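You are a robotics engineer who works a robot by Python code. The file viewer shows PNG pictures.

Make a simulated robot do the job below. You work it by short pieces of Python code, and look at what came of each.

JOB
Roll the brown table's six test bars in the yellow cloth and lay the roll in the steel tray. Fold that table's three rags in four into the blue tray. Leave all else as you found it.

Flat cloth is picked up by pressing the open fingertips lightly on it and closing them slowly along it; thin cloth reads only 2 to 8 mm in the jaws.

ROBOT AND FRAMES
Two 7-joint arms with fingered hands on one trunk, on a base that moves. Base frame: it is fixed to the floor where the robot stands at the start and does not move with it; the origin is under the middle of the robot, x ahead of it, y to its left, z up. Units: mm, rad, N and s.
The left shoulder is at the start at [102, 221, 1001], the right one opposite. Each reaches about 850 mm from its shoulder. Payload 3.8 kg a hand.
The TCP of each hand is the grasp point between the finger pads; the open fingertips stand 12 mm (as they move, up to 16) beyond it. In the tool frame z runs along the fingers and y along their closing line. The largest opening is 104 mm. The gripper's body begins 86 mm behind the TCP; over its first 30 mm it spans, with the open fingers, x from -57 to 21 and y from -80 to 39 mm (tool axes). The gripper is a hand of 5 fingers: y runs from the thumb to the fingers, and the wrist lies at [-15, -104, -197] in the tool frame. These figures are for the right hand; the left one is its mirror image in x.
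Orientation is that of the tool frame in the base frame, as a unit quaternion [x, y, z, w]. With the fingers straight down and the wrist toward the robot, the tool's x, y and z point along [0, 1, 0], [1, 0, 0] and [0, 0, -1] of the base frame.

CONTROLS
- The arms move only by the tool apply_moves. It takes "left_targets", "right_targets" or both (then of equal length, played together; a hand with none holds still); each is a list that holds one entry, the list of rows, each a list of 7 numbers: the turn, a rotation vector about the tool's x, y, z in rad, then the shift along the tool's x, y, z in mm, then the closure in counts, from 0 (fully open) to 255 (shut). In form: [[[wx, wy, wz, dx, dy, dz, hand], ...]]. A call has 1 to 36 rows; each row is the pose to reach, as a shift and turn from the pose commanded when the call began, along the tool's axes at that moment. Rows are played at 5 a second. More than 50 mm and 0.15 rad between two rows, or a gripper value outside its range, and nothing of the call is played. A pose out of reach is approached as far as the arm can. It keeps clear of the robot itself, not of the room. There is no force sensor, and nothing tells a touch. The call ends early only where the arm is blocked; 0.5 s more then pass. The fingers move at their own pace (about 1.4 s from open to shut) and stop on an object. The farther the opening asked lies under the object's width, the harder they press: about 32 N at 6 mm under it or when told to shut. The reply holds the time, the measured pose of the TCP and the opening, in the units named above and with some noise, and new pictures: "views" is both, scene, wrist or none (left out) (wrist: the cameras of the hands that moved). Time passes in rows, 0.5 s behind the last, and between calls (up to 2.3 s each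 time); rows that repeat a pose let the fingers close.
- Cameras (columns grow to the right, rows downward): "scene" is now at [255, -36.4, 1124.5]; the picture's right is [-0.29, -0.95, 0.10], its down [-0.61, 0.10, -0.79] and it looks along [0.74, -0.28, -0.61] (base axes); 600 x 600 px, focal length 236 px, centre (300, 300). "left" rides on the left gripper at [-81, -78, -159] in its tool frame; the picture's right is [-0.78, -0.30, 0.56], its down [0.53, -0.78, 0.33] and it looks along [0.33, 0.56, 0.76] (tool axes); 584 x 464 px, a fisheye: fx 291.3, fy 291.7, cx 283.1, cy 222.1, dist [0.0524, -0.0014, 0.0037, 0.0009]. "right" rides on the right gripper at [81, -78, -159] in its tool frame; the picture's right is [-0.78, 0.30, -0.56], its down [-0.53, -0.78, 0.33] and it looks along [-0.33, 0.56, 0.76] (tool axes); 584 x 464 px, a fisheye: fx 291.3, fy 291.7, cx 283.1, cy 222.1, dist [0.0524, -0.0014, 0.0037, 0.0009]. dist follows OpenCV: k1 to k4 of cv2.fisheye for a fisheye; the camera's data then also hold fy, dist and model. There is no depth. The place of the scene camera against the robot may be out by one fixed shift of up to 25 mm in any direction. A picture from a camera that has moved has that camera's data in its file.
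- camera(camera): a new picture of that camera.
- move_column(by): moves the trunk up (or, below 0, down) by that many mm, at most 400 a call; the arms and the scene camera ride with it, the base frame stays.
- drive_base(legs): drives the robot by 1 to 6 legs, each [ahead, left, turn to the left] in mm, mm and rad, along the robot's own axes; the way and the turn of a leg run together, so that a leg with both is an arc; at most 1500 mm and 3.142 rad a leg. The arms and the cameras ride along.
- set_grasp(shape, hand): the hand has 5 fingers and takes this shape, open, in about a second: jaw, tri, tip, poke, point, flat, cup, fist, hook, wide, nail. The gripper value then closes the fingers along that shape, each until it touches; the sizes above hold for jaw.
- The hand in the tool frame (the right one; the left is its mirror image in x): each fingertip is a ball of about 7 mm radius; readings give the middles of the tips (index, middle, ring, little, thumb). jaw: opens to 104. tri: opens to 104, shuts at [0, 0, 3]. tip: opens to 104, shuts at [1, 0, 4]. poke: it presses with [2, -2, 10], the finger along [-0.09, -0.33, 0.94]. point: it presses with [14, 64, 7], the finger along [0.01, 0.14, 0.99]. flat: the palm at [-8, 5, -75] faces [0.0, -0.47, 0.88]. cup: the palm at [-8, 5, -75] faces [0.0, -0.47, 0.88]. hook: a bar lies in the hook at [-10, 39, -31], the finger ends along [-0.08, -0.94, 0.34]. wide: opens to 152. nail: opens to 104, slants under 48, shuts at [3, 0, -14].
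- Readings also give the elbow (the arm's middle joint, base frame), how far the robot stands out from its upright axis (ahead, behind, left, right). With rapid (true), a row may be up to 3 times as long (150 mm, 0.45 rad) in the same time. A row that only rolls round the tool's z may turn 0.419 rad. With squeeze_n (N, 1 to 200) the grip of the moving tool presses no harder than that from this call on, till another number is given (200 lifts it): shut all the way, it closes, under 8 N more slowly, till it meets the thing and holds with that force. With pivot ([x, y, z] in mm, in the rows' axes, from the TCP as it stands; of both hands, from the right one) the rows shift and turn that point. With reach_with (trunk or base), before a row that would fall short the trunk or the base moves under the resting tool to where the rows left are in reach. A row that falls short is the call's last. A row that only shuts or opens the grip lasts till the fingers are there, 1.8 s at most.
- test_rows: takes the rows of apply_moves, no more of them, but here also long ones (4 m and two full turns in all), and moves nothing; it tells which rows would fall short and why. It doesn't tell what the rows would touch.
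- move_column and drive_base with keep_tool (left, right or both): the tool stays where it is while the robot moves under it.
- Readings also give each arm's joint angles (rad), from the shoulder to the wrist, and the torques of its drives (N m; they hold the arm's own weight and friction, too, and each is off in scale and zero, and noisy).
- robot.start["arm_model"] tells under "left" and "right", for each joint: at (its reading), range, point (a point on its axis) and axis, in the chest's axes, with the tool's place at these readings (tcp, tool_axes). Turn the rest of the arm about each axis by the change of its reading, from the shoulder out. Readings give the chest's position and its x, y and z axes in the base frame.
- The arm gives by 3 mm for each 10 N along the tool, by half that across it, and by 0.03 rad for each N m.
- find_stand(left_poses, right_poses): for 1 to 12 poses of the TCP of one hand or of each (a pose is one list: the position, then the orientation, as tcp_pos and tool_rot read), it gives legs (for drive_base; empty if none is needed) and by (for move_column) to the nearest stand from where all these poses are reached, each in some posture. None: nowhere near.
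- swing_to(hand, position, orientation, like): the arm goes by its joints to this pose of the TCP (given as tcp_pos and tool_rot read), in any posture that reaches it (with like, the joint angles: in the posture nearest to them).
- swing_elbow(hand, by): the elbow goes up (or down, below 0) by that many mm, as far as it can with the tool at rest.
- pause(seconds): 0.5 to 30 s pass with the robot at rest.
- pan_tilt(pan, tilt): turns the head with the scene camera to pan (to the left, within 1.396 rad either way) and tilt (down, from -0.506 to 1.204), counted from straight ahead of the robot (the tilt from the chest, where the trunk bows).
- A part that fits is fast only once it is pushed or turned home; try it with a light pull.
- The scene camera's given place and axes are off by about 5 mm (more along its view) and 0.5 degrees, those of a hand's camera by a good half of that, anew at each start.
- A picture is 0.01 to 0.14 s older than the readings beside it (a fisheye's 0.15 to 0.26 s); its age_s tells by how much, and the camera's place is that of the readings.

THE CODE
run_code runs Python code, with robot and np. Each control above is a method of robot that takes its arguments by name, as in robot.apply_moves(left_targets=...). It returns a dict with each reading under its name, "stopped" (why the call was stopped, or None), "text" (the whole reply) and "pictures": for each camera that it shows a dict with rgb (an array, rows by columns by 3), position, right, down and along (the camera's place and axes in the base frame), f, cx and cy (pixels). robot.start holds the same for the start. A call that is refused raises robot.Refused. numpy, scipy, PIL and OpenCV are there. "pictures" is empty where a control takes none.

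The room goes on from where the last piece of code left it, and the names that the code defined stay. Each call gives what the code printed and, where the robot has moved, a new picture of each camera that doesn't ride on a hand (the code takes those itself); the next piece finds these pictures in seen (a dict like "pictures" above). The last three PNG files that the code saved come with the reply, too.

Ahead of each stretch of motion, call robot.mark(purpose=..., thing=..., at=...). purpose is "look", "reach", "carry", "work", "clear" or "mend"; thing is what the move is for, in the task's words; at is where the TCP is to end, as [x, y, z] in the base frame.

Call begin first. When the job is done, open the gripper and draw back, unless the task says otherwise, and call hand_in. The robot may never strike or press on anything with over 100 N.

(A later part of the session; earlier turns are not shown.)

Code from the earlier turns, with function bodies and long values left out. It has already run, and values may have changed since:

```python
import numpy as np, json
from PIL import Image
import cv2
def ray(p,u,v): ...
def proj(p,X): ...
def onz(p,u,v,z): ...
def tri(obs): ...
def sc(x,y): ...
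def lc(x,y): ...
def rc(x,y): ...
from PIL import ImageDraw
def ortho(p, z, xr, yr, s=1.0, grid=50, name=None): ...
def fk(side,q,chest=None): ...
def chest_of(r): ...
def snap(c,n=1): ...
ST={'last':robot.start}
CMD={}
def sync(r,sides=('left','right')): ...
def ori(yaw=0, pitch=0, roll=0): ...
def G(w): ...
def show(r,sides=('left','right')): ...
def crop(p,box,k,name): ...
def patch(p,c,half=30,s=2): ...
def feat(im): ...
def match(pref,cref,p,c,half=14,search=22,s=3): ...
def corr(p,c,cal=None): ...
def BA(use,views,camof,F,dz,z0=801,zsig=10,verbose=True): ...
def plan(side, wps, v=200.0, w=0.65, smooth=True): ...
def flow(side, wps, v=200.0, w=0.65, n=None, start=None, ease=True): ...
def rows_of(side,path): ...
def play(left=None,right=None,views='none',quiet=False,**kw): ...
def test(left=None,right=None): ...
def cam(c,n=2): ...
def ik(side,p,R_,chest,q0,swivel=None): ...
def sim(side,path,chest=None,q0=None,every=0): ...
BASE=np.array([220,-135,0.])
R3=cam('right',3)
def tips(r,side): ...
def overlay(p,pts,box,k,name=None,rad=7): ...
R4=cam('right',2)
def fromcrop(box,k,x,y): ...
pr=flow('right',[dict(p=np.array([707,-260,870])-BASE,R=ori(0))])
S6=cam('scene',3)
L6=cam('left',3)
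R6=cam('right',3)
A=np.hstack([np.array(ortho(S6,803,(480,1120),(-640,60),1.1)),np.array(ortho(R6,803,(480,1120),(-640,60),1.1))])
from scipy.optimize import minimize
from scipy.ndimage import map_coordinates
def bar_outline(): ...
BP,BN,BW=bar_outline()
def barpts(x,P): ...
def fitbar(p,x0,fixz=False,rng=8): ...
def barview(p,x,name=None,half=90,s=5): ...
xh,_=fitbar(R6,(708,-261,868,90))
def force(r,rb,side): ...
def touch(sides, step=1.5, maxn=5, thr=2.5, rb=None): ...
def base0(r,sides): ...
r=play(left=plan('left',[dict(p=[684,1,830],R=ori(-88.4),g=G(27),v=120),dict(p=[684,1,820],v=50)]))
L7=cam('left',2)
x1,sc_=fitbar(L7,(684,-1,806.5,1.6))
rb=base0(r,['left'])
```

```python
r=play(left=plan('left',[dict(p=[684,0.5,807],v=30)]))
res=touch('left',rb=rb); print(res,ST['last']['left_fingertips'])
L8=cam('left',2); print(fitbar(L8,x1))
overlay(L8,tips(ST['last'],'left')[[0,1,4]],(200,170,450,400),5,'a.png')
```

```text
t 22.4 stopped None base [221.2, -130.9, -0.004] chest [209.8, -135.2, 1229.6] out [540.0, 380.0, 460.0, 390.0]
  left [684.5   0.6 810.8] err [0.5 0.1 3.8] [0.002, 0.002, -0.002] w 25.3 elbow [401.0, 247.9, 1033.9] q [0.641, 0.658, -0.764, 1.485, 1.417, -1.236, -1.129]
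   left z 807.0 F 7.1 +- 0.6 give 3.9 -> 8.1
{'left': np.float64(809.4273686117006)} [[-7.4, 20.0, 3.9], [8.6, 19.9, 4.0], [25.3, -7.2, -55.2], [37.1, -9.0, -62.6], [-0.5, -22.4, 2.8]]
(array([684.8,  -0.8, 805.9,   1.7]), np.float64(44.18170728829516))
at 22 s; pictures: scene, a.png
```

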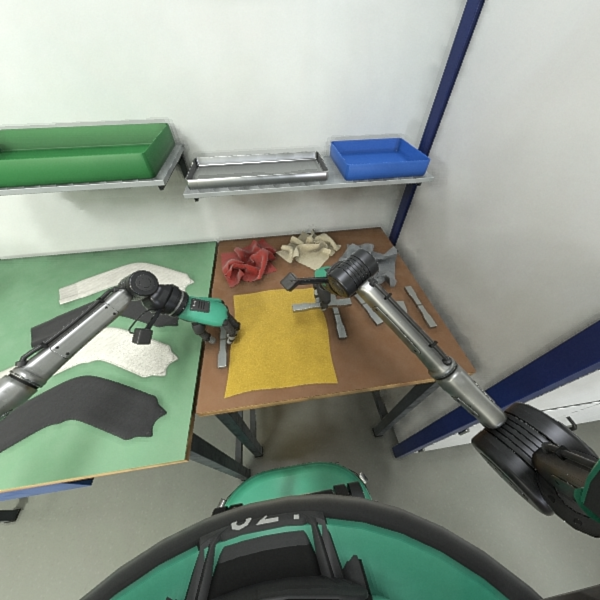

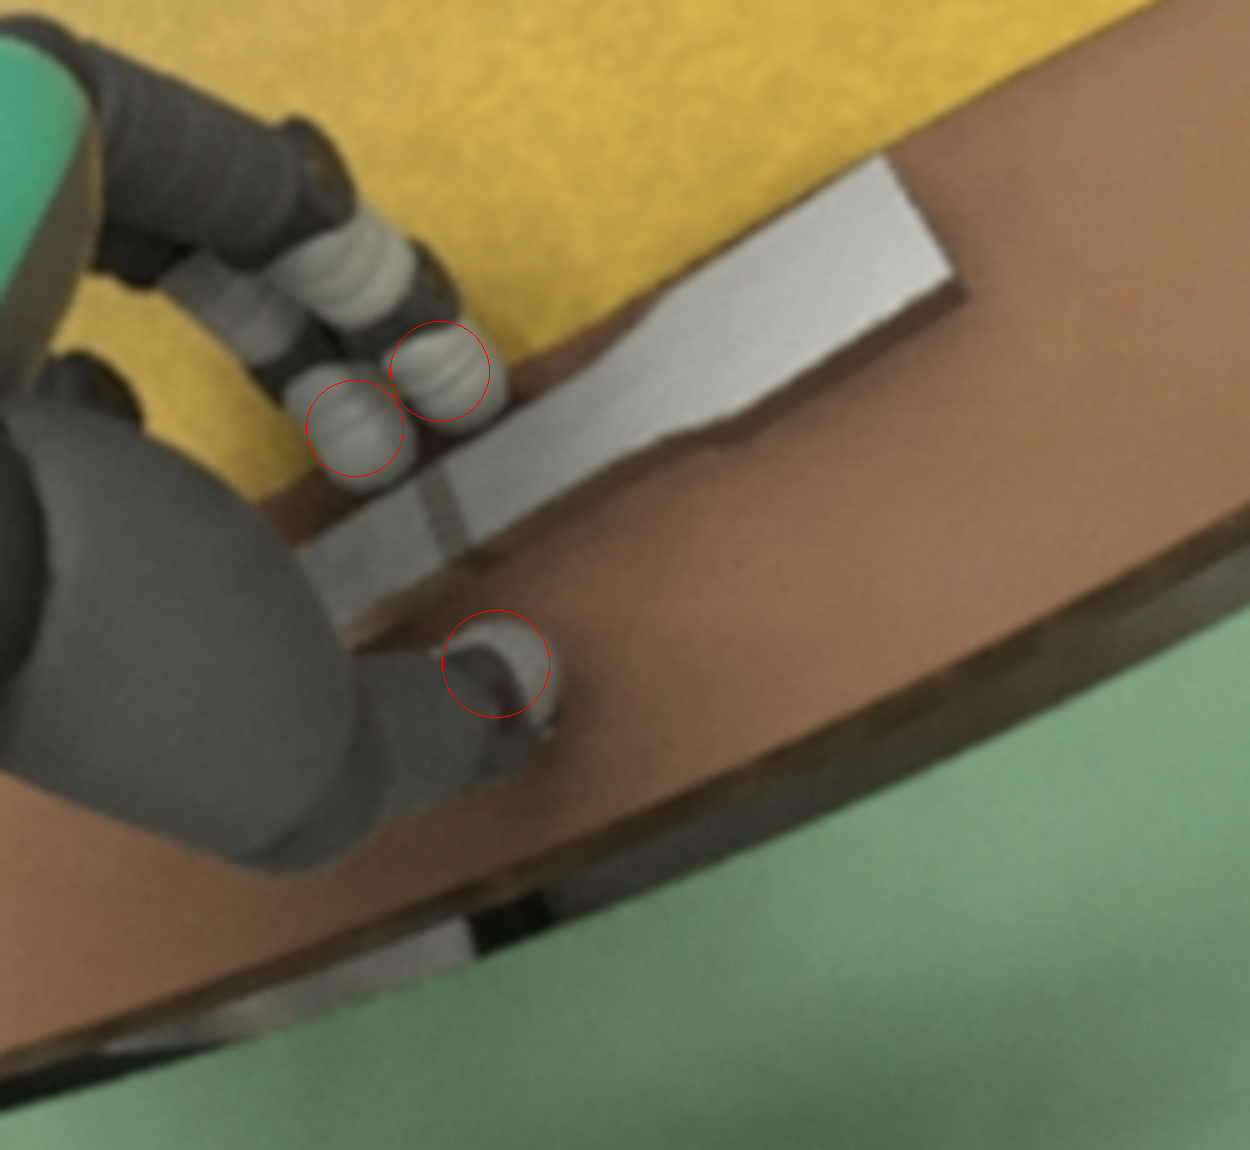

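```python
r=play(left=plan('left',[dict(p=[684.5,-0.5,811.2],g=G(18),n=1),dict(g=G(0.5),n=1,hold=2)]),squeeze_n=14); print(r['left_fingertips'])
robot.mark(purpose='carry',thing='test bars',at=[708,-147,825])
pl=flow('left',[dict(p=[684.5,-0.5,830],v=50),dict(p=[700,50,865],R=ori(-50)),dict(p=[715,105,870],R=ori(0))])
pr=flow('right',[dict(t=1.2),dict(p=[708.5,-160,850],R=ori(0),v=100),dict(p=[708.3,-147.5,824],v=50)])
test(pl,pr);sim('left',pl)
r=play(pl,pr); print(r['left_fingertips'],r['right_fingertips'])
L9=cam('left',2);R9=cam('right',2)
xl,s_=fitbar(L9,(*(np.array(r['left_tcp_pos'])-[0,0,5]),90)); print('left held',xl,xl[:3]-r['left_tcp_pos'],s_)
xr,s_=fitbar(R9,(*(np.array(r['right_tcp_pos'])),90)); print('right held',xr,xr[:3]-r['right_tcp_pos'],s_)
crop(L9,(0,0,584,464),2,'a.png');ortho(R9,801,(520,900),(-340,20),2.5,20,name='b.png')
```

```text
t 23.9 stopped None base [221.2, -130.9, -0.004] chest [210.7, -135.1, 1229.4] out [540.0, 380.0, 460.0, 390.0]
  left [684.3  -0.8 811.1] err [-0.2 -0.3 -0.1] [-0.002, -0.0, -0.002] w 14.2 elbow [401.0, 247.9, 1033.9] q [0.639, 0.658, -0.764, 1.489, 1.419, -1.236, -1.127]
[[-8.9, 13.1, 3.9], [9.2, 13.3, 3.1], [24.2, -7.4, -63.6], [35.4, -6.9, -69.0], [-1.3, -11.2, 1.6]]
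left every row is in reach
left fingertips at the last pose, as now bent (base frame): [[728.0, 96.0, 866.0], [728.0, 114.0, 867.0], [708.0, 130.0, 934.0], [708.0, 141.0, 939.0], [704.0, 104.0, 869.0]]
right every row is in reach
right fingertips at the last pose, as now bent (base frame): [[719.0, -139.0, 820.0], [719.0, -156.0, 820.0], [704.0, -172.0, 890.0], [702.0, -184.0, 894.0], [695.0, -147.0, 821.0]]
left end elbow [ 333.6  296.  1039.4] wrist [ 610.5  120.  1067.2] q [0.36, 0.85, -0.52, 1.96, 0.49, -1.2, 0.68] worst 0.2 min-y elbow [ 401.9  250.5 1036.8]
t 27.4 stopped None base [221.2, -130.9, -0.004] chest [210.8, -134.9, 1229.7] out [550.0, 380.0, 510.0, 360.0]
  left [715.  105.6 870.2] err [-0.   0.6  0.2] [0.0, 0.0, -0.003] w 13.1 elbow [333.1, 296.0, 1039.0] q [0.349, 0.852, -0.51, 1.963, 0.49, -1.196, 0.682]
  right [ 708.5 -146.9  823.8] err [ 0.2  0.6 -0.2] [0.0, 0.003, -0.006] w 7.0 elbow [382.9, -402.0, 970.2] q [0.473, 0.229, -0.827, 1.709, -0.023, -1.377, 0.85]
[[-8.9, 13.1, 3.9], [9.2, 13.3, 3.1], [24.6, -3.8, -66.1], [37.3, -5.0, -70.7], [-0.7, -11.1, 1.8]] [[7.8, 10.9, 4.1], [-9.5, 11.2, 3.4], [-25.0, -4.1, -66.1], [-37.3, -5.9, -70.6], [-0.4, -13.3, 2.4]]
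left held [714.5 105.4 863.2  89. ] [-0.5 -0.2 -7. ] 30.81695286241377
right held [ 707.2 -146.5  824.4   90.8] [-1.3  0.4  0.6] 34.426152054499006
at 27 s; pictures: scene, a.png, b.png
```

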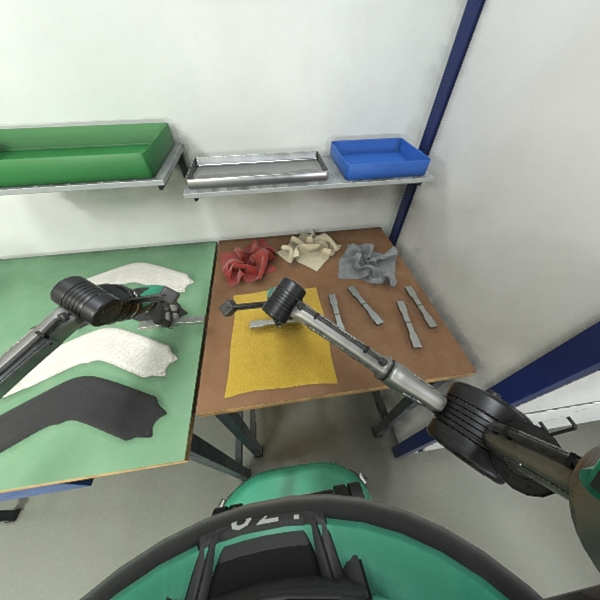

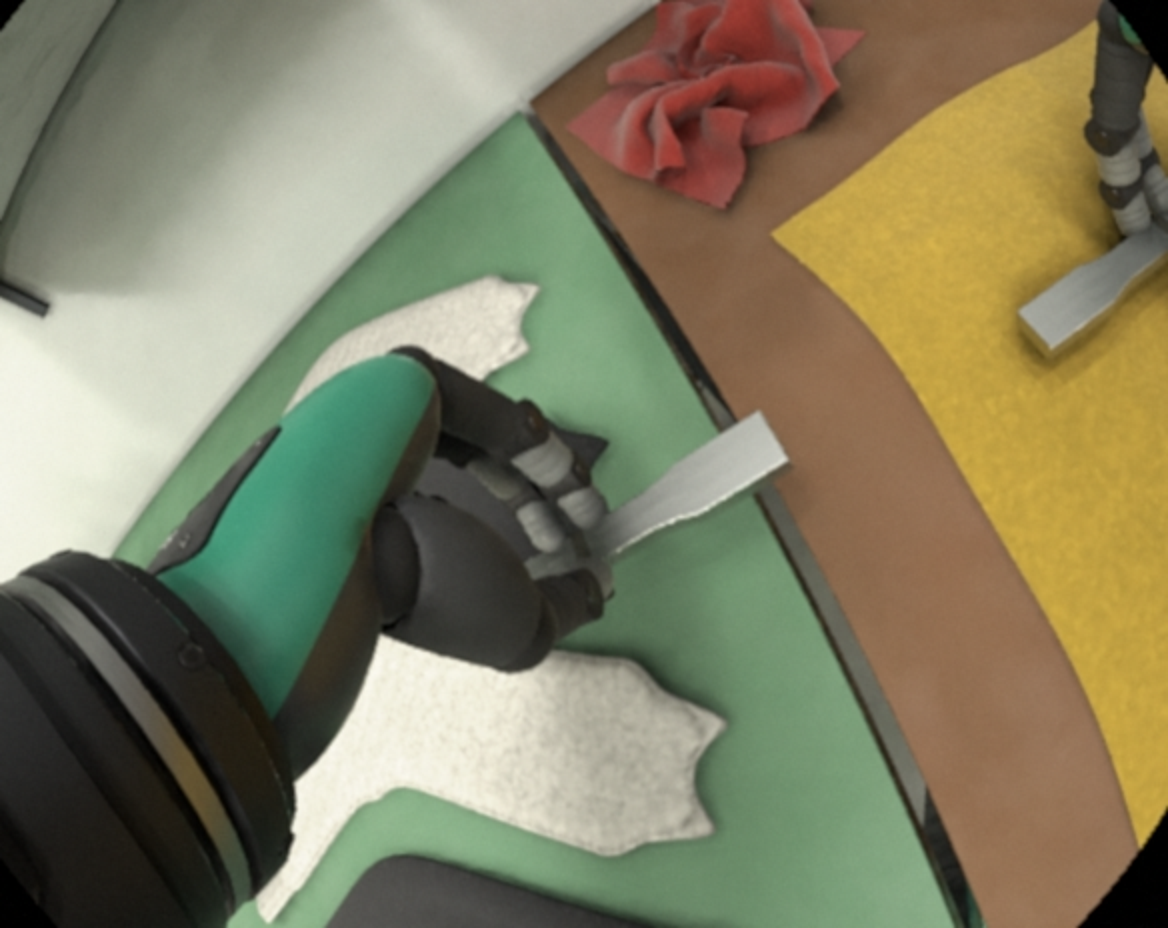

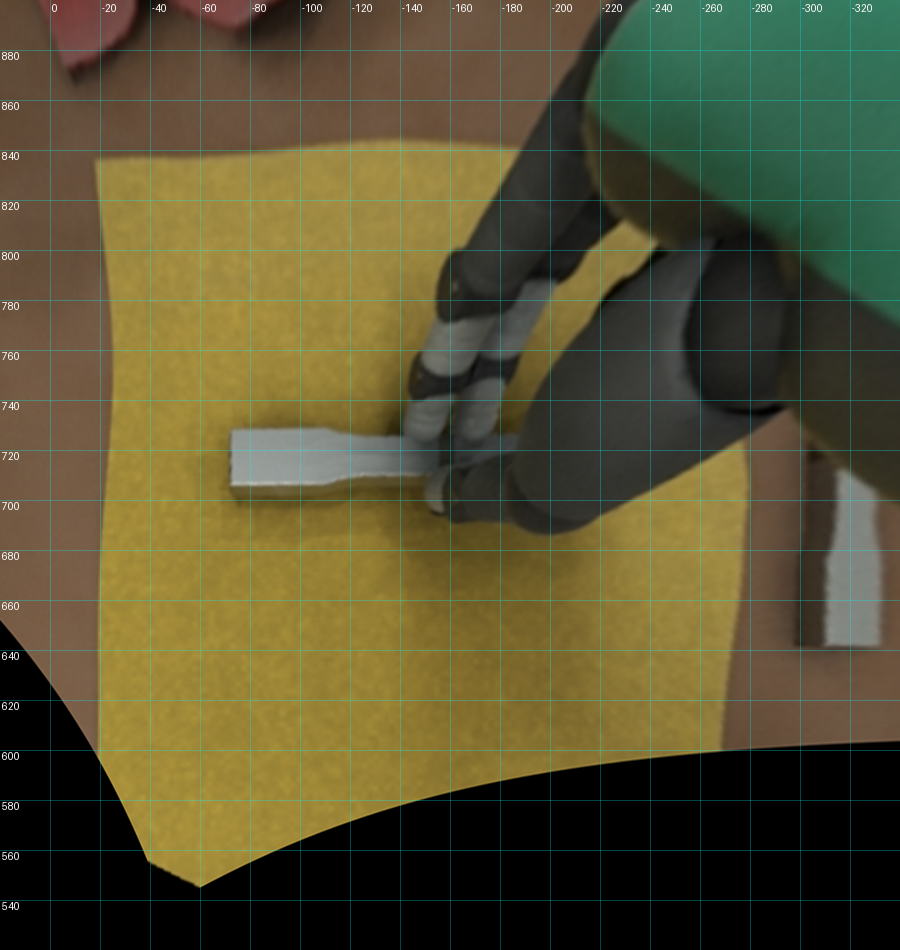

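```python
L9=cam('left',5)
crop(L9,(495,130,584,195),14,'a.png')
crop(R9,(140,180,270,280),10,'b.png')
crop(R6,(235,350,375,405),10,'c.png')
```

```text
at 27 s; pictures: a.png, b.png, c.png
```

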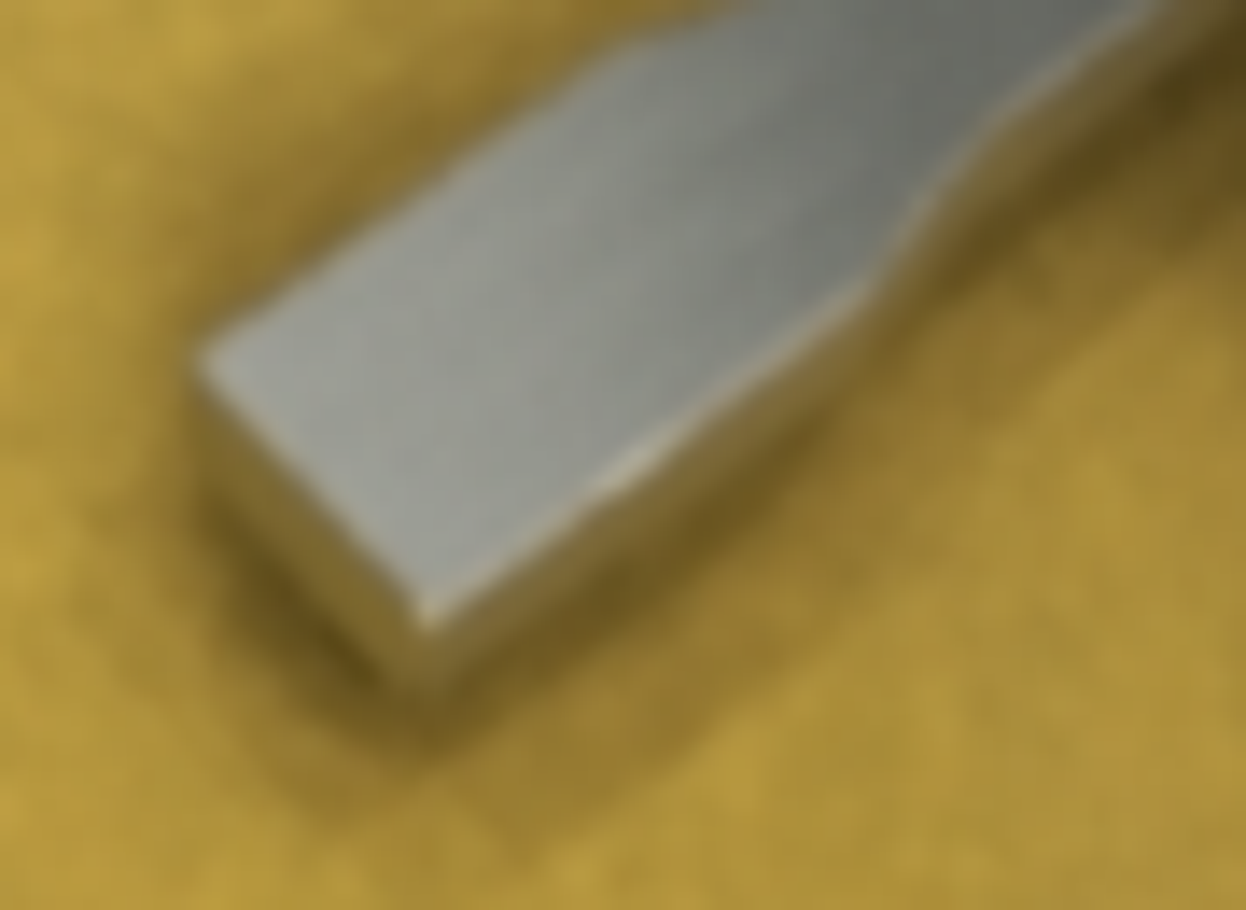

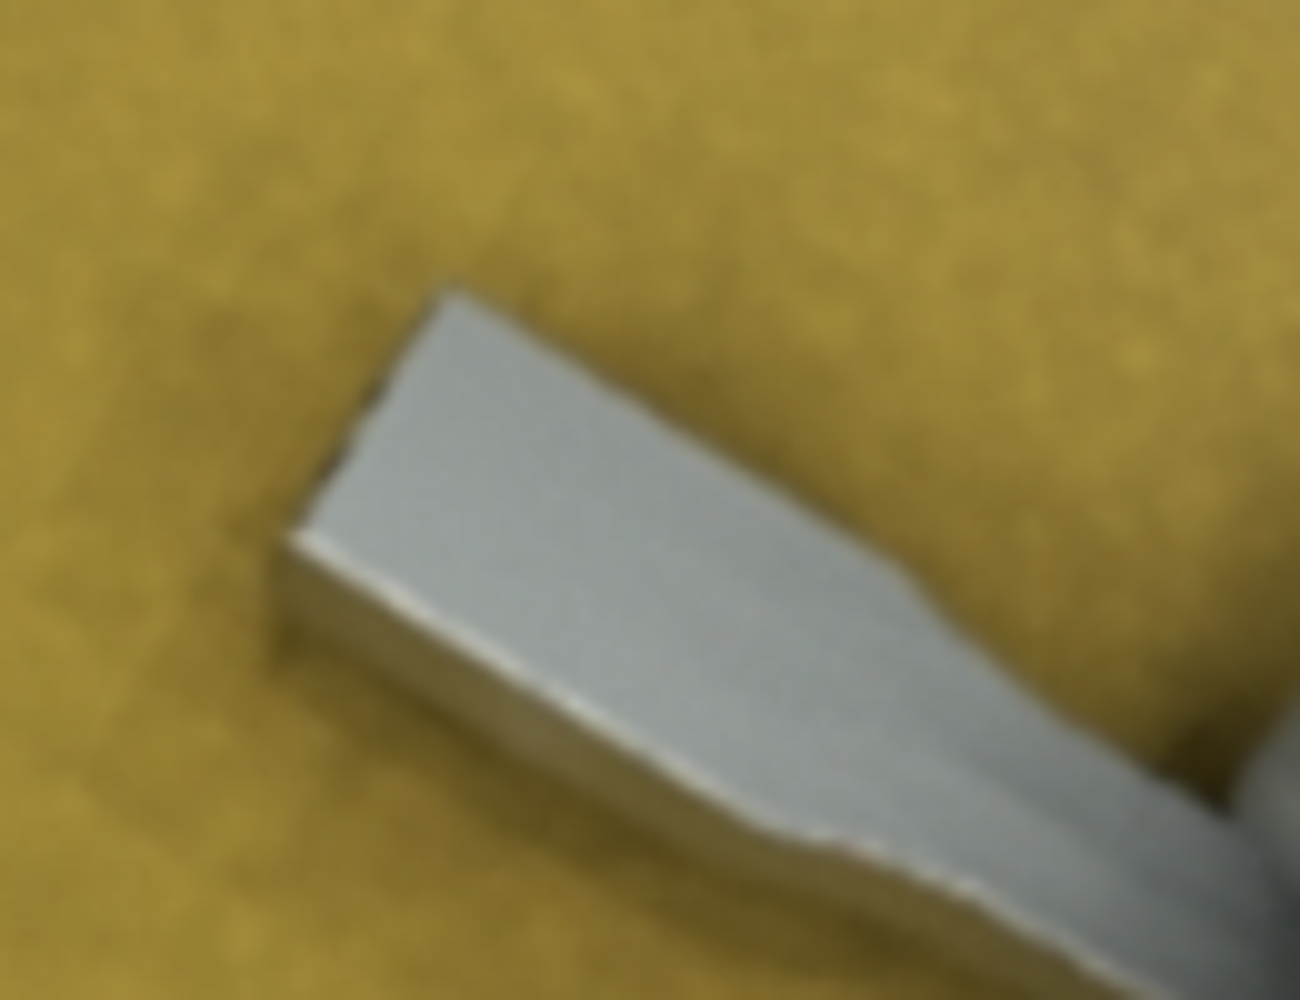

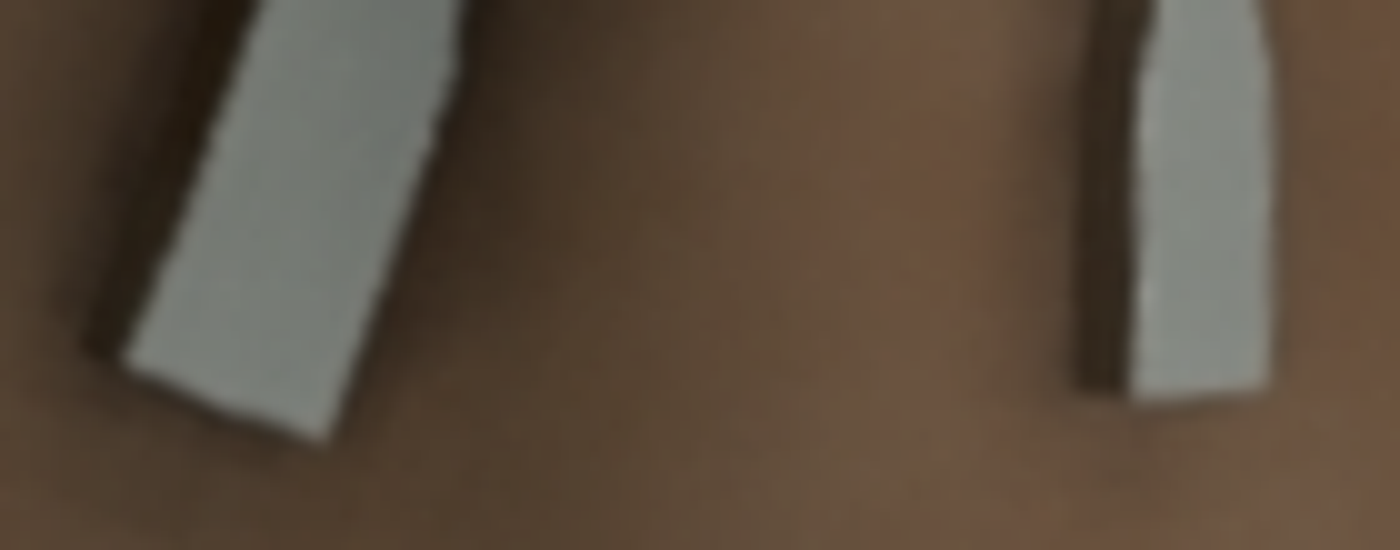

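```python
def thick(p,box,k,top,bot,z):
    X=onz(p,*fromcrop(box,k,*top),z); b=np.array(fromcrop(box,k,*bot))
    ts=np.arange(2,16,0.1); e=[np.linalg.norm(proj(p,X-[0,0,t])-b) for t in ts]; return X,round(ts[np.argmin(e)],1),round(min(e),2)
print(thick(L9,(495,130,584,195),14,(428,628),(428,705),822))
print(thick(R9,(140,180,270,280),10,(288,538),(280,615),824))
print(thick(R6,(235,350,375,405),10,(1130,402),(1078,393),810))
print(thick(R3,(135,95,295,195),8,(243,315),(228,350),807),thick(R3,(135,95,295,195),8,(1112,667),(1072,697),807))
print(thick(L8,(200,170,450,400),5,(953,271),(970,294),806))
```

```text
(array([699.1, -71.7, 822. ]), np.float64(7.9), np.float64(1.49))
(array([696.9, -71.2, 824. ]), np.float64(10.8), np.float64(3.88))
(array([ 667.6, -408. ,  810. ]), np.float64(7.6), np.float64(0.33))
(array([ 639.2, -315.9,  807. ]), np.float64(6.9), np.float64(0.03)) (array([ 673. , -426.2,  807. ]), np.float64(9.3), np.float64(0.34))
(array([609.6,   6.4, 806. ]), np.float64(8.8), np.float64(0.07))
at 27 s; pictures: none, as the robot has not moved
```

```python
XA,XB,YS=716.,737.5,-149.
rb=base0(ST['last'],['right'])
robot.mark(purpose='carry',thing='test bar',at=[XA,YS,813])
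r=play(right=plan('right',[dict(p=[XA+1.3,YS-0.5,818],R=ori(-0.4),v=40),dict(p=[XA+1.3,YS-0.5,813],v=25)]))
res=touch('right',rb=rb,thr=2.0); print(res, ST['last']['right_tcp_pos'])
```

```text
t 28.3 stopped None base [221.2, -130.9, -0.004] chest [210.7, -135.0, 1229.8] out [550.0, 380.0, 510.0, 360.0]
  right [ 717.6 -149.4  813.5] err [0.3 0.1 0.5] [-0.001, -0.001, -0.004] w 7.0 elbow [385.0, -399.0, 970.0] q [0.48, 0.22, -0.822, 1.655, -0.026, -1.339, 0.852]
   right z 813.0 F 0.0 +- 0.6 give 0.7 -> 0.4
   right z 811.5 F 0.5 +- 0.6 give 0.5 -> 0.7
   right z 810.0 F 2.4 +- 0.6 give 1.5 -> 2.8
{'right': np.float64(810.8402528250842)} [717.6, -149.0, 811.3]
at 30 s; pictures: scene
```

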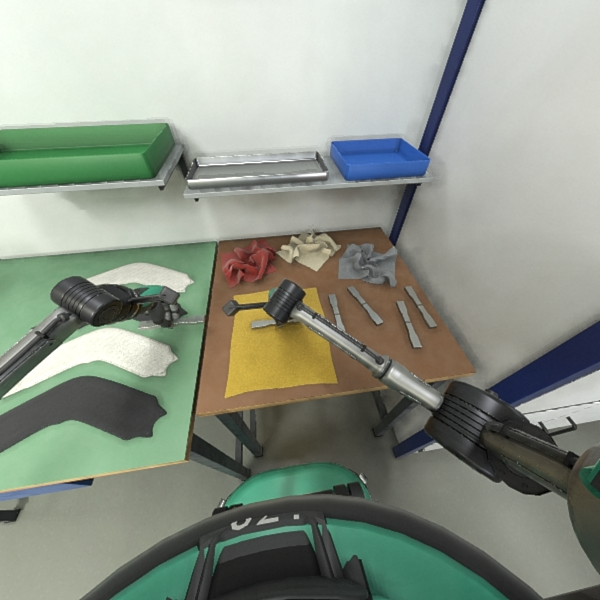

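```python
robot.mark(purpose='clear',thing='test bar',at=[XA,YS,840])
p=CMD['right'][0]
pr=plan('right',[dict(p=p+[0,0,2.5],n=1),dict(g=G(24),n=1,hold=1)])
pr+=flow('right',[dict(p=p+[0,0,28],v=70),dict(p=[735,-290,865],R=ori(55),g=G(28)),dict(p=[744,-398,850],R=ori(106)),dict(p=[744,-398,828],v=70)],start=pr[-1])
pl=flow('left',[dict(t=1.8),dict(p=[XB+1,YS+30,858],R=ori(1),v=150),dict(p=[XB+1,YS,838],v=50)])
test(pl,pr); sim('right',pr); sim('left',pl)
```

```text
left left hand would fall short: row 18, 19, 20, 21 (row 18: the arm would meet the other arm; short by 12.0 mm and 0.0 rad; the last pose is in reach with the trunk moved by -50.0 mm; with reach_with the robot looks for a place from which the rows are in reach)
left fingertips at the last pose, as now bent (base frame): [[752.0, -158.0, 834.0], [751.0, -140.0, 835.0], [734.0, -124.0, 904.0], [733.0, -112.0, 909.0], [727.0, -150.0, 836.0]]
right every row is in reach
right fingertips at the last pose, as now bent (base frame): [[732.0, -391.0, 824.0], [750.0, -385.0, 824.0], [769.0, -395.0, 894.0], [781.0, -393.0, 898.0], [749.0, -410.0, 825.0]]
right end elbow [ 462.4 -494.1 1079.9] wrist [ 787.1 -494.3 1025.3] q [0.95, 0.56, -0.74, 0.84, 1.52, -1.61, -1.8] worst 0.1 min-y elbow [ 400.8 -534.9 1050.6]
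left end elbow [422.6 113.1 991.4] wrist [ 633.7 -135.8 1035.2] q [0.63, 0.17, -0.91, 1.56, 0.04, -1.39, 0.93] worst 0.2 min-y elbow [422.6 113.1 991.4]
at 30 s; pictures: scene
```

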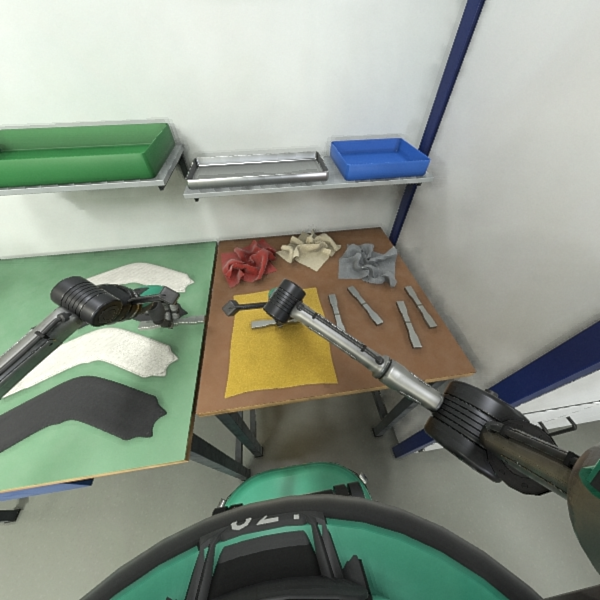

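```python
def test2(pl,pr,**kw):
    N=max(len(pl),len(pr)); a=list(pl)+[pl[-1]]*(N-len(pl)); b=list(pr)+[pr[-1]]*(N-len(pr))
    if N>36:
        ix=[int(i) for i in np.linspace(0,N-1,36)]; a=[a[i] for i in ix]; b=[b[i] for i in ix]
    t=robot.test_rows(left_targets=[rows_of('left',a)],right_targets=[rows_of('right',b)],**kw)['text']
    t='\n'.join(l for l in t.split('\n') if 'fingertips' not in l); print(N,t); return 'fall short' not in t
pl=flow('left',[dict(t=2.4),dict(p=[XB+1,YS+30,858],R=ori(1),v=150),dict(p=[XB+1,YS,838],v=50)])
if test2(pl,pr):
    robot.mark(purpose='carry',thing='test bar',at=[XB,YS,838])
    r=play(pl,pr); print(r['left_fingertips'],r['right_fingertips'])
    L10=cam('left',3);R10=cam('right',3)
    xl,s_=fitbar(L10,(*(np.array(r['left_tcp_pos'])-[0,0,6]),90)); print('left held',xl,xl[:3]-r['left_tcp_pos'],s_)
    xa,s_=fitbar(L10,(XA,YS,809,90),rng=4); print('A1',xa,s_)
    x3,s_=fitbar(R10,(744,-398,808,16)); print('b3',x3,s_)
    barview(L10,xa,'a.png'); barview(R10,x3,'b.png')
```

```text
24 every row is in reach
t 35.6 stopped None base [221.2, -130.9, -0.004] chest [210.7, -135.1, 1229.9] out [610.0, 380.0, 350.0, 430.0]
  left [ 738.8 -149.   838.3] err [ 0.3 -0.   0.3] [-0.0, 0.003, -0.002] w 12.7 elbow [421.7, 112.1, 990.9] q [0.628, 0.168, -0.901, 1.56, 0.031, -1.391, 0.92]
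  right [ 744.6 -397.6  828.1] err [0.6 0.4 0.1] [-0.002, 0.002, 0.0] w 24.9 elbow [462.9, -492.1, 1077.1] q [0.934, 0.546, -0.703, 0.836, 1.485, -1.623, -1.803]
[[-8.9, 13.1, 3.9], [8.4, 12.9, 4.5], [24.6, -3.8, -66.1], [37.3, -5.0, -70.7], [-0.7, -11.1, 1.8]] [[8.6, 20.7, 3.5], [-8.9, 21.6, 3.8], [-24.9, -7.7, -56.7], [-36.1, -7.6, -62.1], [0.0, -20.7, 3.6]]
left held [ 739.  -149.8  830.7   89.5] [ 0.2 -0.8 -7.6] 33.36770777738163
A1 [ 719.4 -151.1  806.8   91. ] 53.19479355512931
b3 [ 742.4 -396.5  809.7   17.2] 48.266336439275925
at 36 s; pictures: scene, a.png, b.png
```

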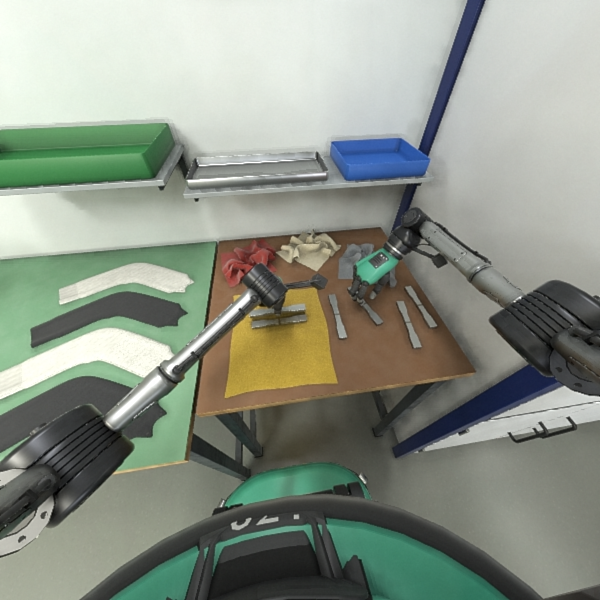

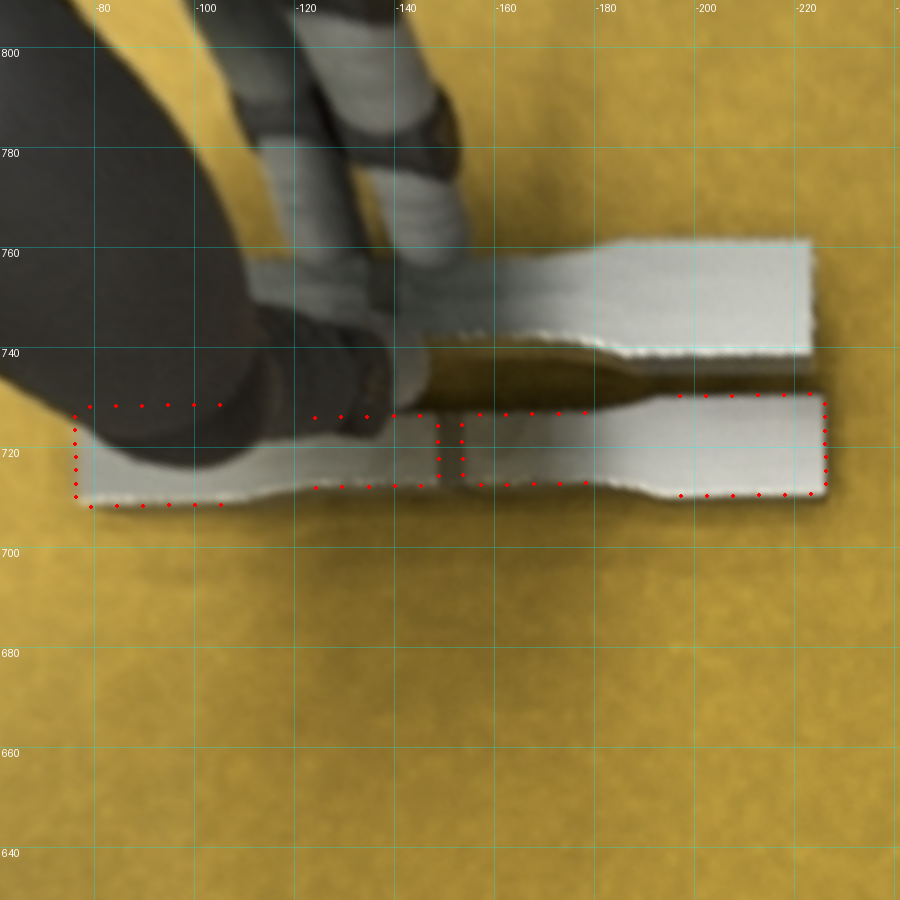

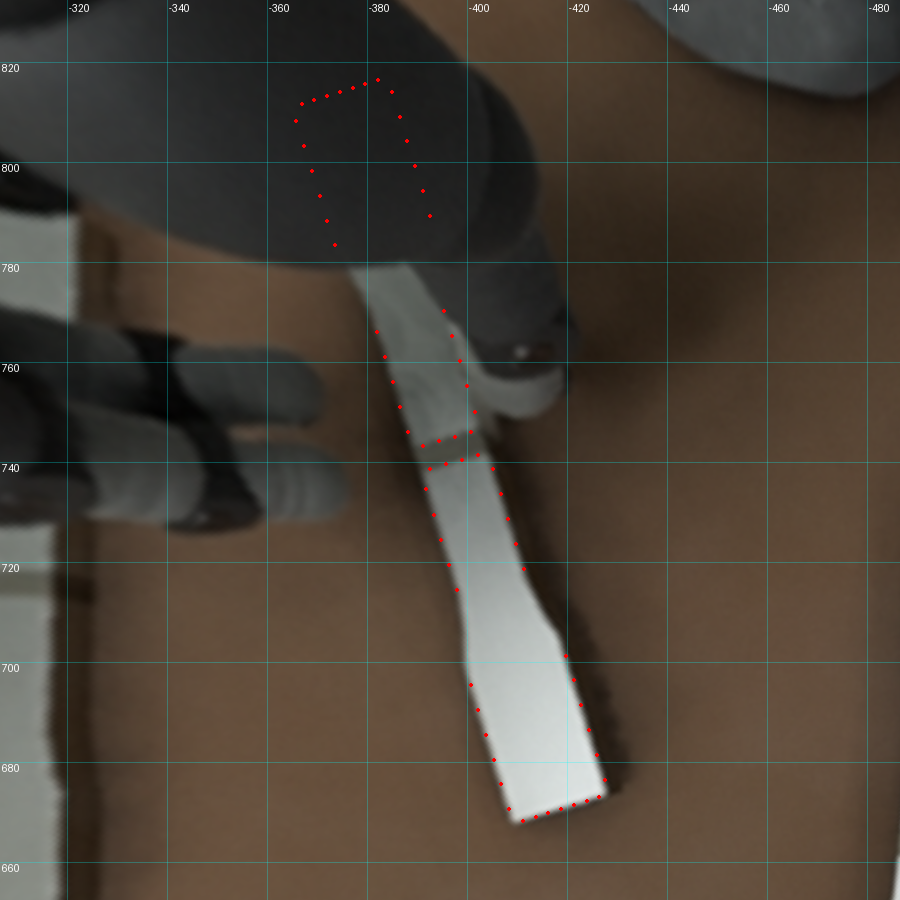

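```python
rb=base0(ST['last'],['right','left'])
robot.mark(purpose='carry',thing='test bar',at=[741,-150,820])
pl=plan('left',[dict(p=[741,-150.3,828],R=ori(2.4),v=50),dict(p=[741,-150.3,819.8],v=25)])
pr=plan('right',[dict(p=[742,-396.8,818],R=ori(107.2),v=50),dict(p=[742,-396.8,808.5],v=25)])
r=play(pl,pr); print(force(r,rb,'left'))
res=touch('right',rb=rb,thr=1.5); print(res,ST['last']['right_tcp_pos'])
L11=cam('left',2); crop(L11,(200,150,480,380),4,'a.png')
```

```text
t 36.8 stopped None base [221.2, -130.9, -0.004] chest [210.4, -135.3, 1230.0] out [610.0, 380.0, 350.0, 420.0]
  left [ 740.9 -150.6  821. ] err [-0.1 -0.3  1.2] [0.001, 0.001, -0.001] w 12.9 elbow [420.1, 106.0, 988.9] q [0.62, 0.148, -0.908, 1.504, 0.003, -1.354, 0.948]
  right [ 741.7 -396.4  808.8] err [-0.3  0.4  0.3] [-0.003, 0.004, -0.005] w 24.9 elbow [466.0, -482.8, 1074.9] q [0.937, 0.511, -0.717, 0.761, 1.47, -1.609, -1.873]
(1.6250505622788094, 0.5808160187960568)
   right z 808.5 F 0.2 +- 0.6 give 0.2 -> 0.3
   right z 807.0 F 1.5 +- 0.6 give 0.7 -> 1.7
{'right': np.float64(807.4982218485284)} [742.1, -396.8, 807.8]
at 37 s; pictures: scene, a.png
```

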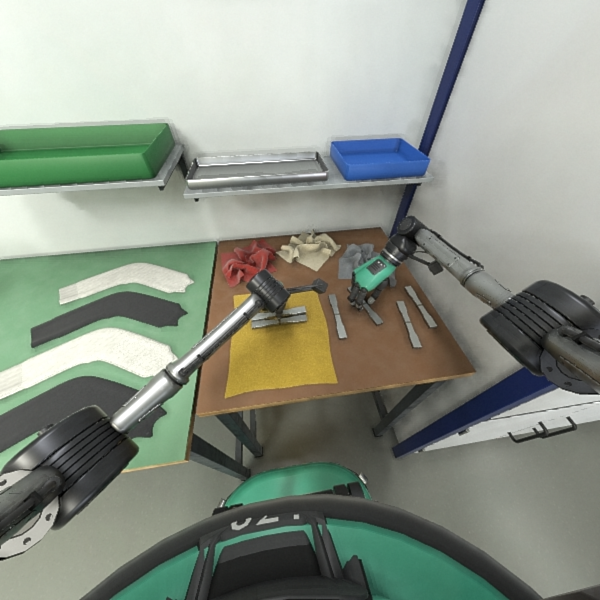

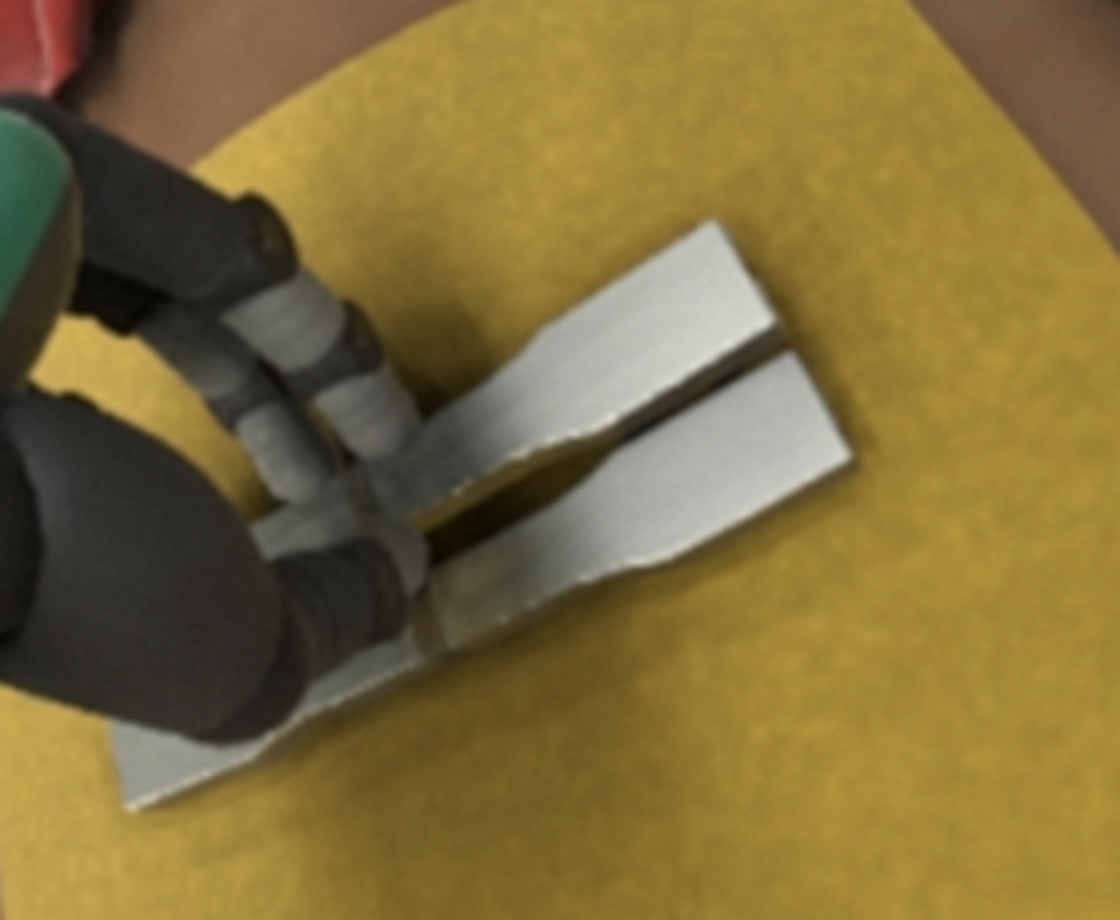

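```python
robot.mark(purpose='clear',thing='test bar',at=[741,-150,845])
pl=plan('left',[dict(p=[741,-150.3,822],g=G(14),n=1),dict(p=[741,-150.3,823],g=G(22),n=2,hold=2)])
pr=plan('right',[dict(p=[742,-396.8,808.2],g=G(17),n=1),dict(g=G(0.5),n=1,hold=3)])
r=play(pl,pr,squeeze_n=14); print(r['right_fingertips'])
robot.mark(purpose='carry',thing='test bar',at=[XA,YS,836])
pl=flow('left',[dict(p=[741,-150.3,848],v=70),dict(p=[700,110,900],R=ori(0))])
pr=flow('right',[dict(p=[742,-396.8,830],v=50),dict(p=[730,-300,865],R=ori(50)),dict(p=[XA+1,YS-10,858],R=ori(0)),dict(p=[XA+1,YS,838],v=60)])
if test2(pl,pr):
    r=play(pl,pr); print(r['right_fingertips'])
    L12=cam('left',3);R12=cam('right',3)
    xr,s_=fitbar(R12,(*(np.array(r['right_tcp_pos'])),90),rng=3); print('right held',xr,xr[:3]-r['right_tcp_pos'],s_)
    crop(R12,(100,150,380,380),4,'a.png');crop(L12,(400,80,584,260),5,'b.png')
```

```text
t 38.8 stopped None base [221.2, -130.9, -0.004] chest [210.6, -135.2, 1229.9] out [610.0, 380.0, 350.0, 420.0]
  left [ 741.  -150.4  822.6] err [ 0.  -0.1 -0.4] [0.001, 0.001, -0.001] w 20.7 elbow [420.1, 106.0, 988.9] q [0.62, 0.148, -0.906, 1.51, 0.005, -1.36, 0.946]
  right [ 742.4 -396.7  808.9] err [0.4 0.1 0.7] [-0.004, 0.001, -0.003] w 16.7 elbow [466.0, -483.1, 1075.0] q [0.937, 0.511, -0.716, 0.761, 1.468, -1.609, -1.871]
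[[8.7, 14.2, 3.7], [-8.9, 14.3, 2.9], [-24.4, -6.0, -65.2], [-36.8, -6.2, -70.1], [1.1, -9.5, 1.0]]
19 every row is in reach
t 43.0 stopped None base [221.2, -130.9, -0.004] chest [210.7, -135.1, 1229.7] out [540.0, 380.0, 520.0, 360.0]
  left [699.7 110.3 900.2] err [-0.3  0.3  0.2] [0.0, 0.0, 0.003] w 20.7 elbow [322.9, 304.2, 1043.9] q [0.304, 0.883, -0.417, 2.065, 0.536, -1.269, 0.667]
  right [ 717.  -148.4  837.8] err [ 0.   0.6 -0.2] [0.0, 0.0, 0.0] w 0.0 elbow [396.1, -405.1, 976.9] q [0.525, 0.243, -0.841, 1.707, 0.021, -1.403, 0.862]
[[8.8, 3.7, 3.3], [-7.7, 3.6, 4.5], [-25.0, -4.6, -65.8], [-36.7, -6.4, -71.0], [0.3, -2.3, 2.1]]
right held [ 717.3 -146.9  850.    93. ] [ 0.3  1.5 12.2] 25.855460316993113
at 43 s; pictures: scene, a.png, b.png
```

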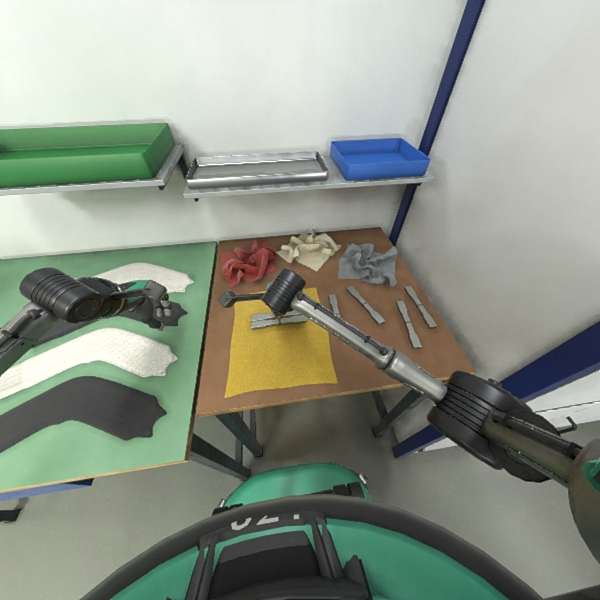

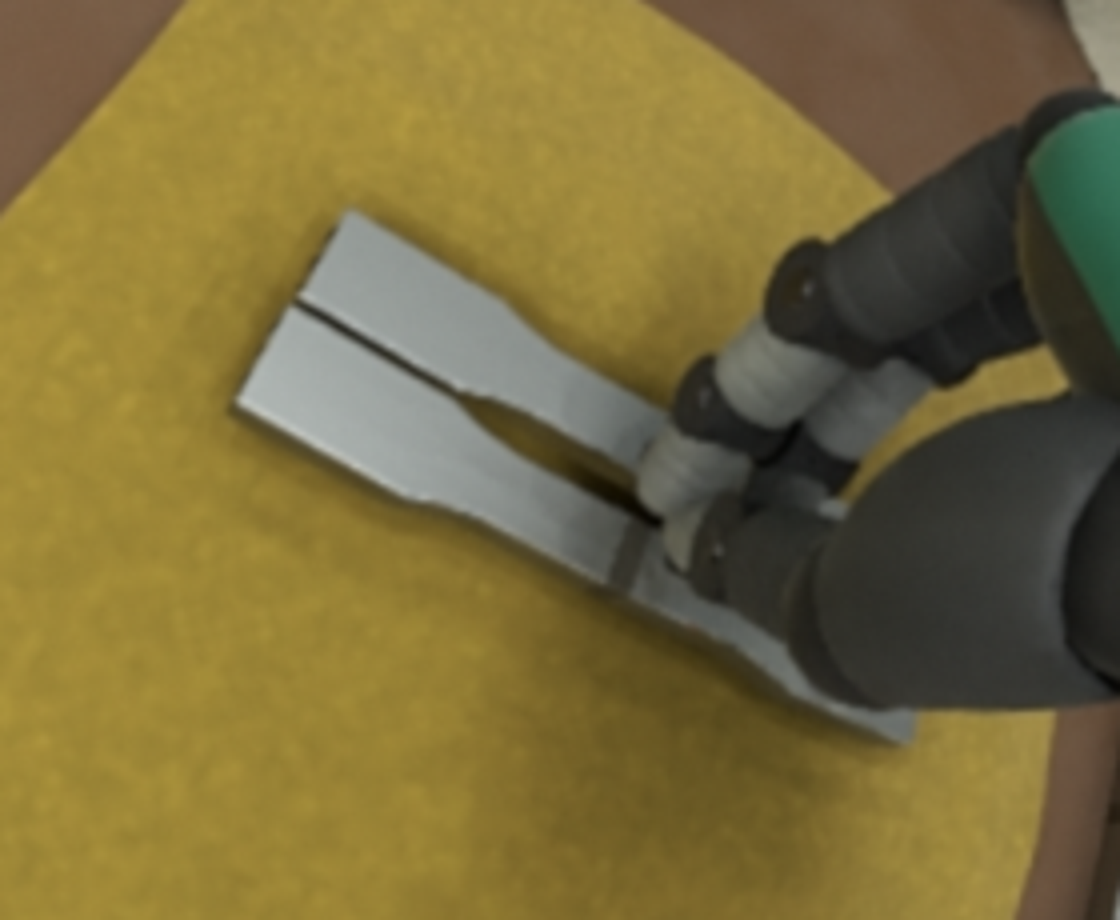

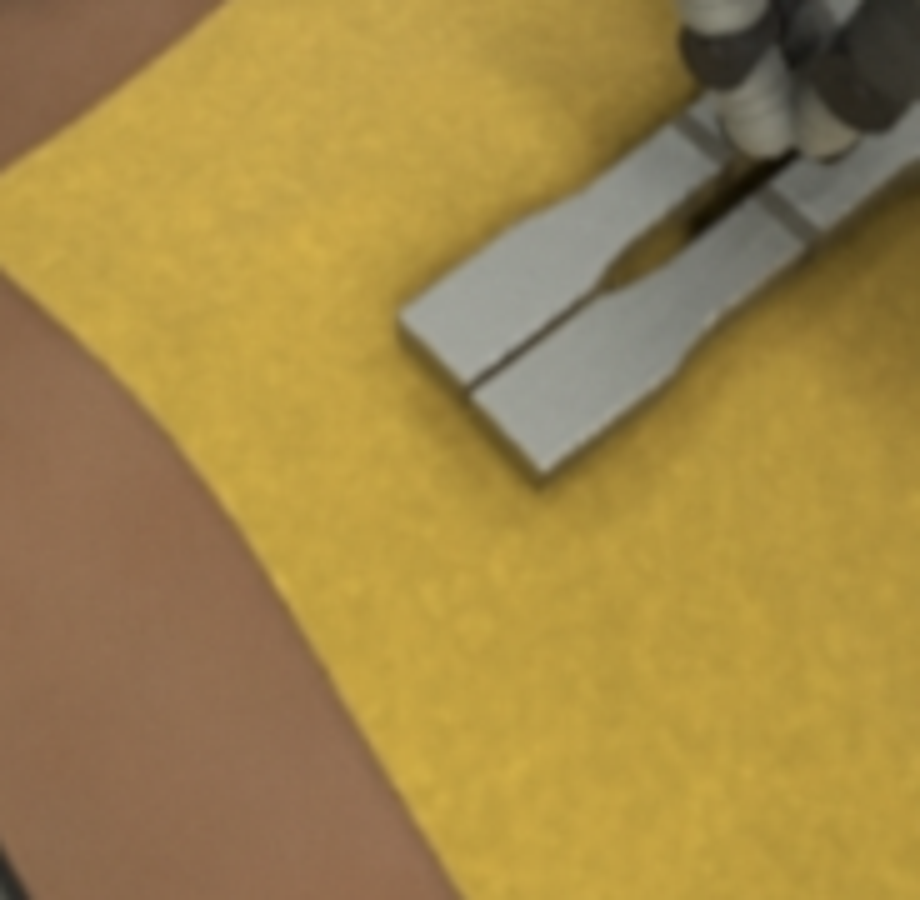

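```python
xa,s_=fitbar(R12,(XA,YS,812,90),rng=3); xb,s2=fitbar(R12,(XB,YS,812,90),rng=3); print(xa,s_,xb,s2)
robot.mark(purpose='mend',thing='test bar',at=[718,-309,826])
pr=flow('right',[dict(p=[720,-250,852],R=ori(50,2),g=G(20)),dict(p=[718,-308,842],R=ori(88.3,4),g=G(27)),dict(p=[718,-308,826],v=60)])
r=play(right=pr); rb=base0(r,['right'])
R13=cam('right',3); x2,s_=fitbar(R13,(718,-308,809,-1.7)); print(x2,s_,r['right_fingertips']); barview(R13,x2,'a.png')
print(fitbar(R13,(742.4,-396.5,809.7,17.2)))
```

```text
[ 714.9 -148.2  811.5   91.5] 49.62622061814939 [ 742.6 -148.6  802.1   92.4] 35.784397438013706
t 46.3 stopped None base [221.2, -130.9, -0.004] chest [210.7, -135.3, 1229.5] out [560.0, 380.0, 520.0, 460.0]
  right [ 718.3 -307.7  826.4] err [0.3 0.3 0.4] [-0.004, 0.001, 0.0] w 25.6 elbow [415.9, -519.1, 1048.2] q [0.723, 0.658, -0.735, 1.304, 1.566, -1.29, -1.3]
[ 716.3 -310.4  809.9   -1.5] 47.9321165712483 [[8.6, 20.7, 4.4], [-8.7, 19.7, 4.2], [-24.9, -7.2, -56.0], [-36.8, -7.9, -61.7], [-0.1, -22.5, 3.5]]
(array([ 743.8, -398.3,  808.6,   20.2]), np.float64(69.2662155160279))
at 46 s; pictures: scene, a.png
```

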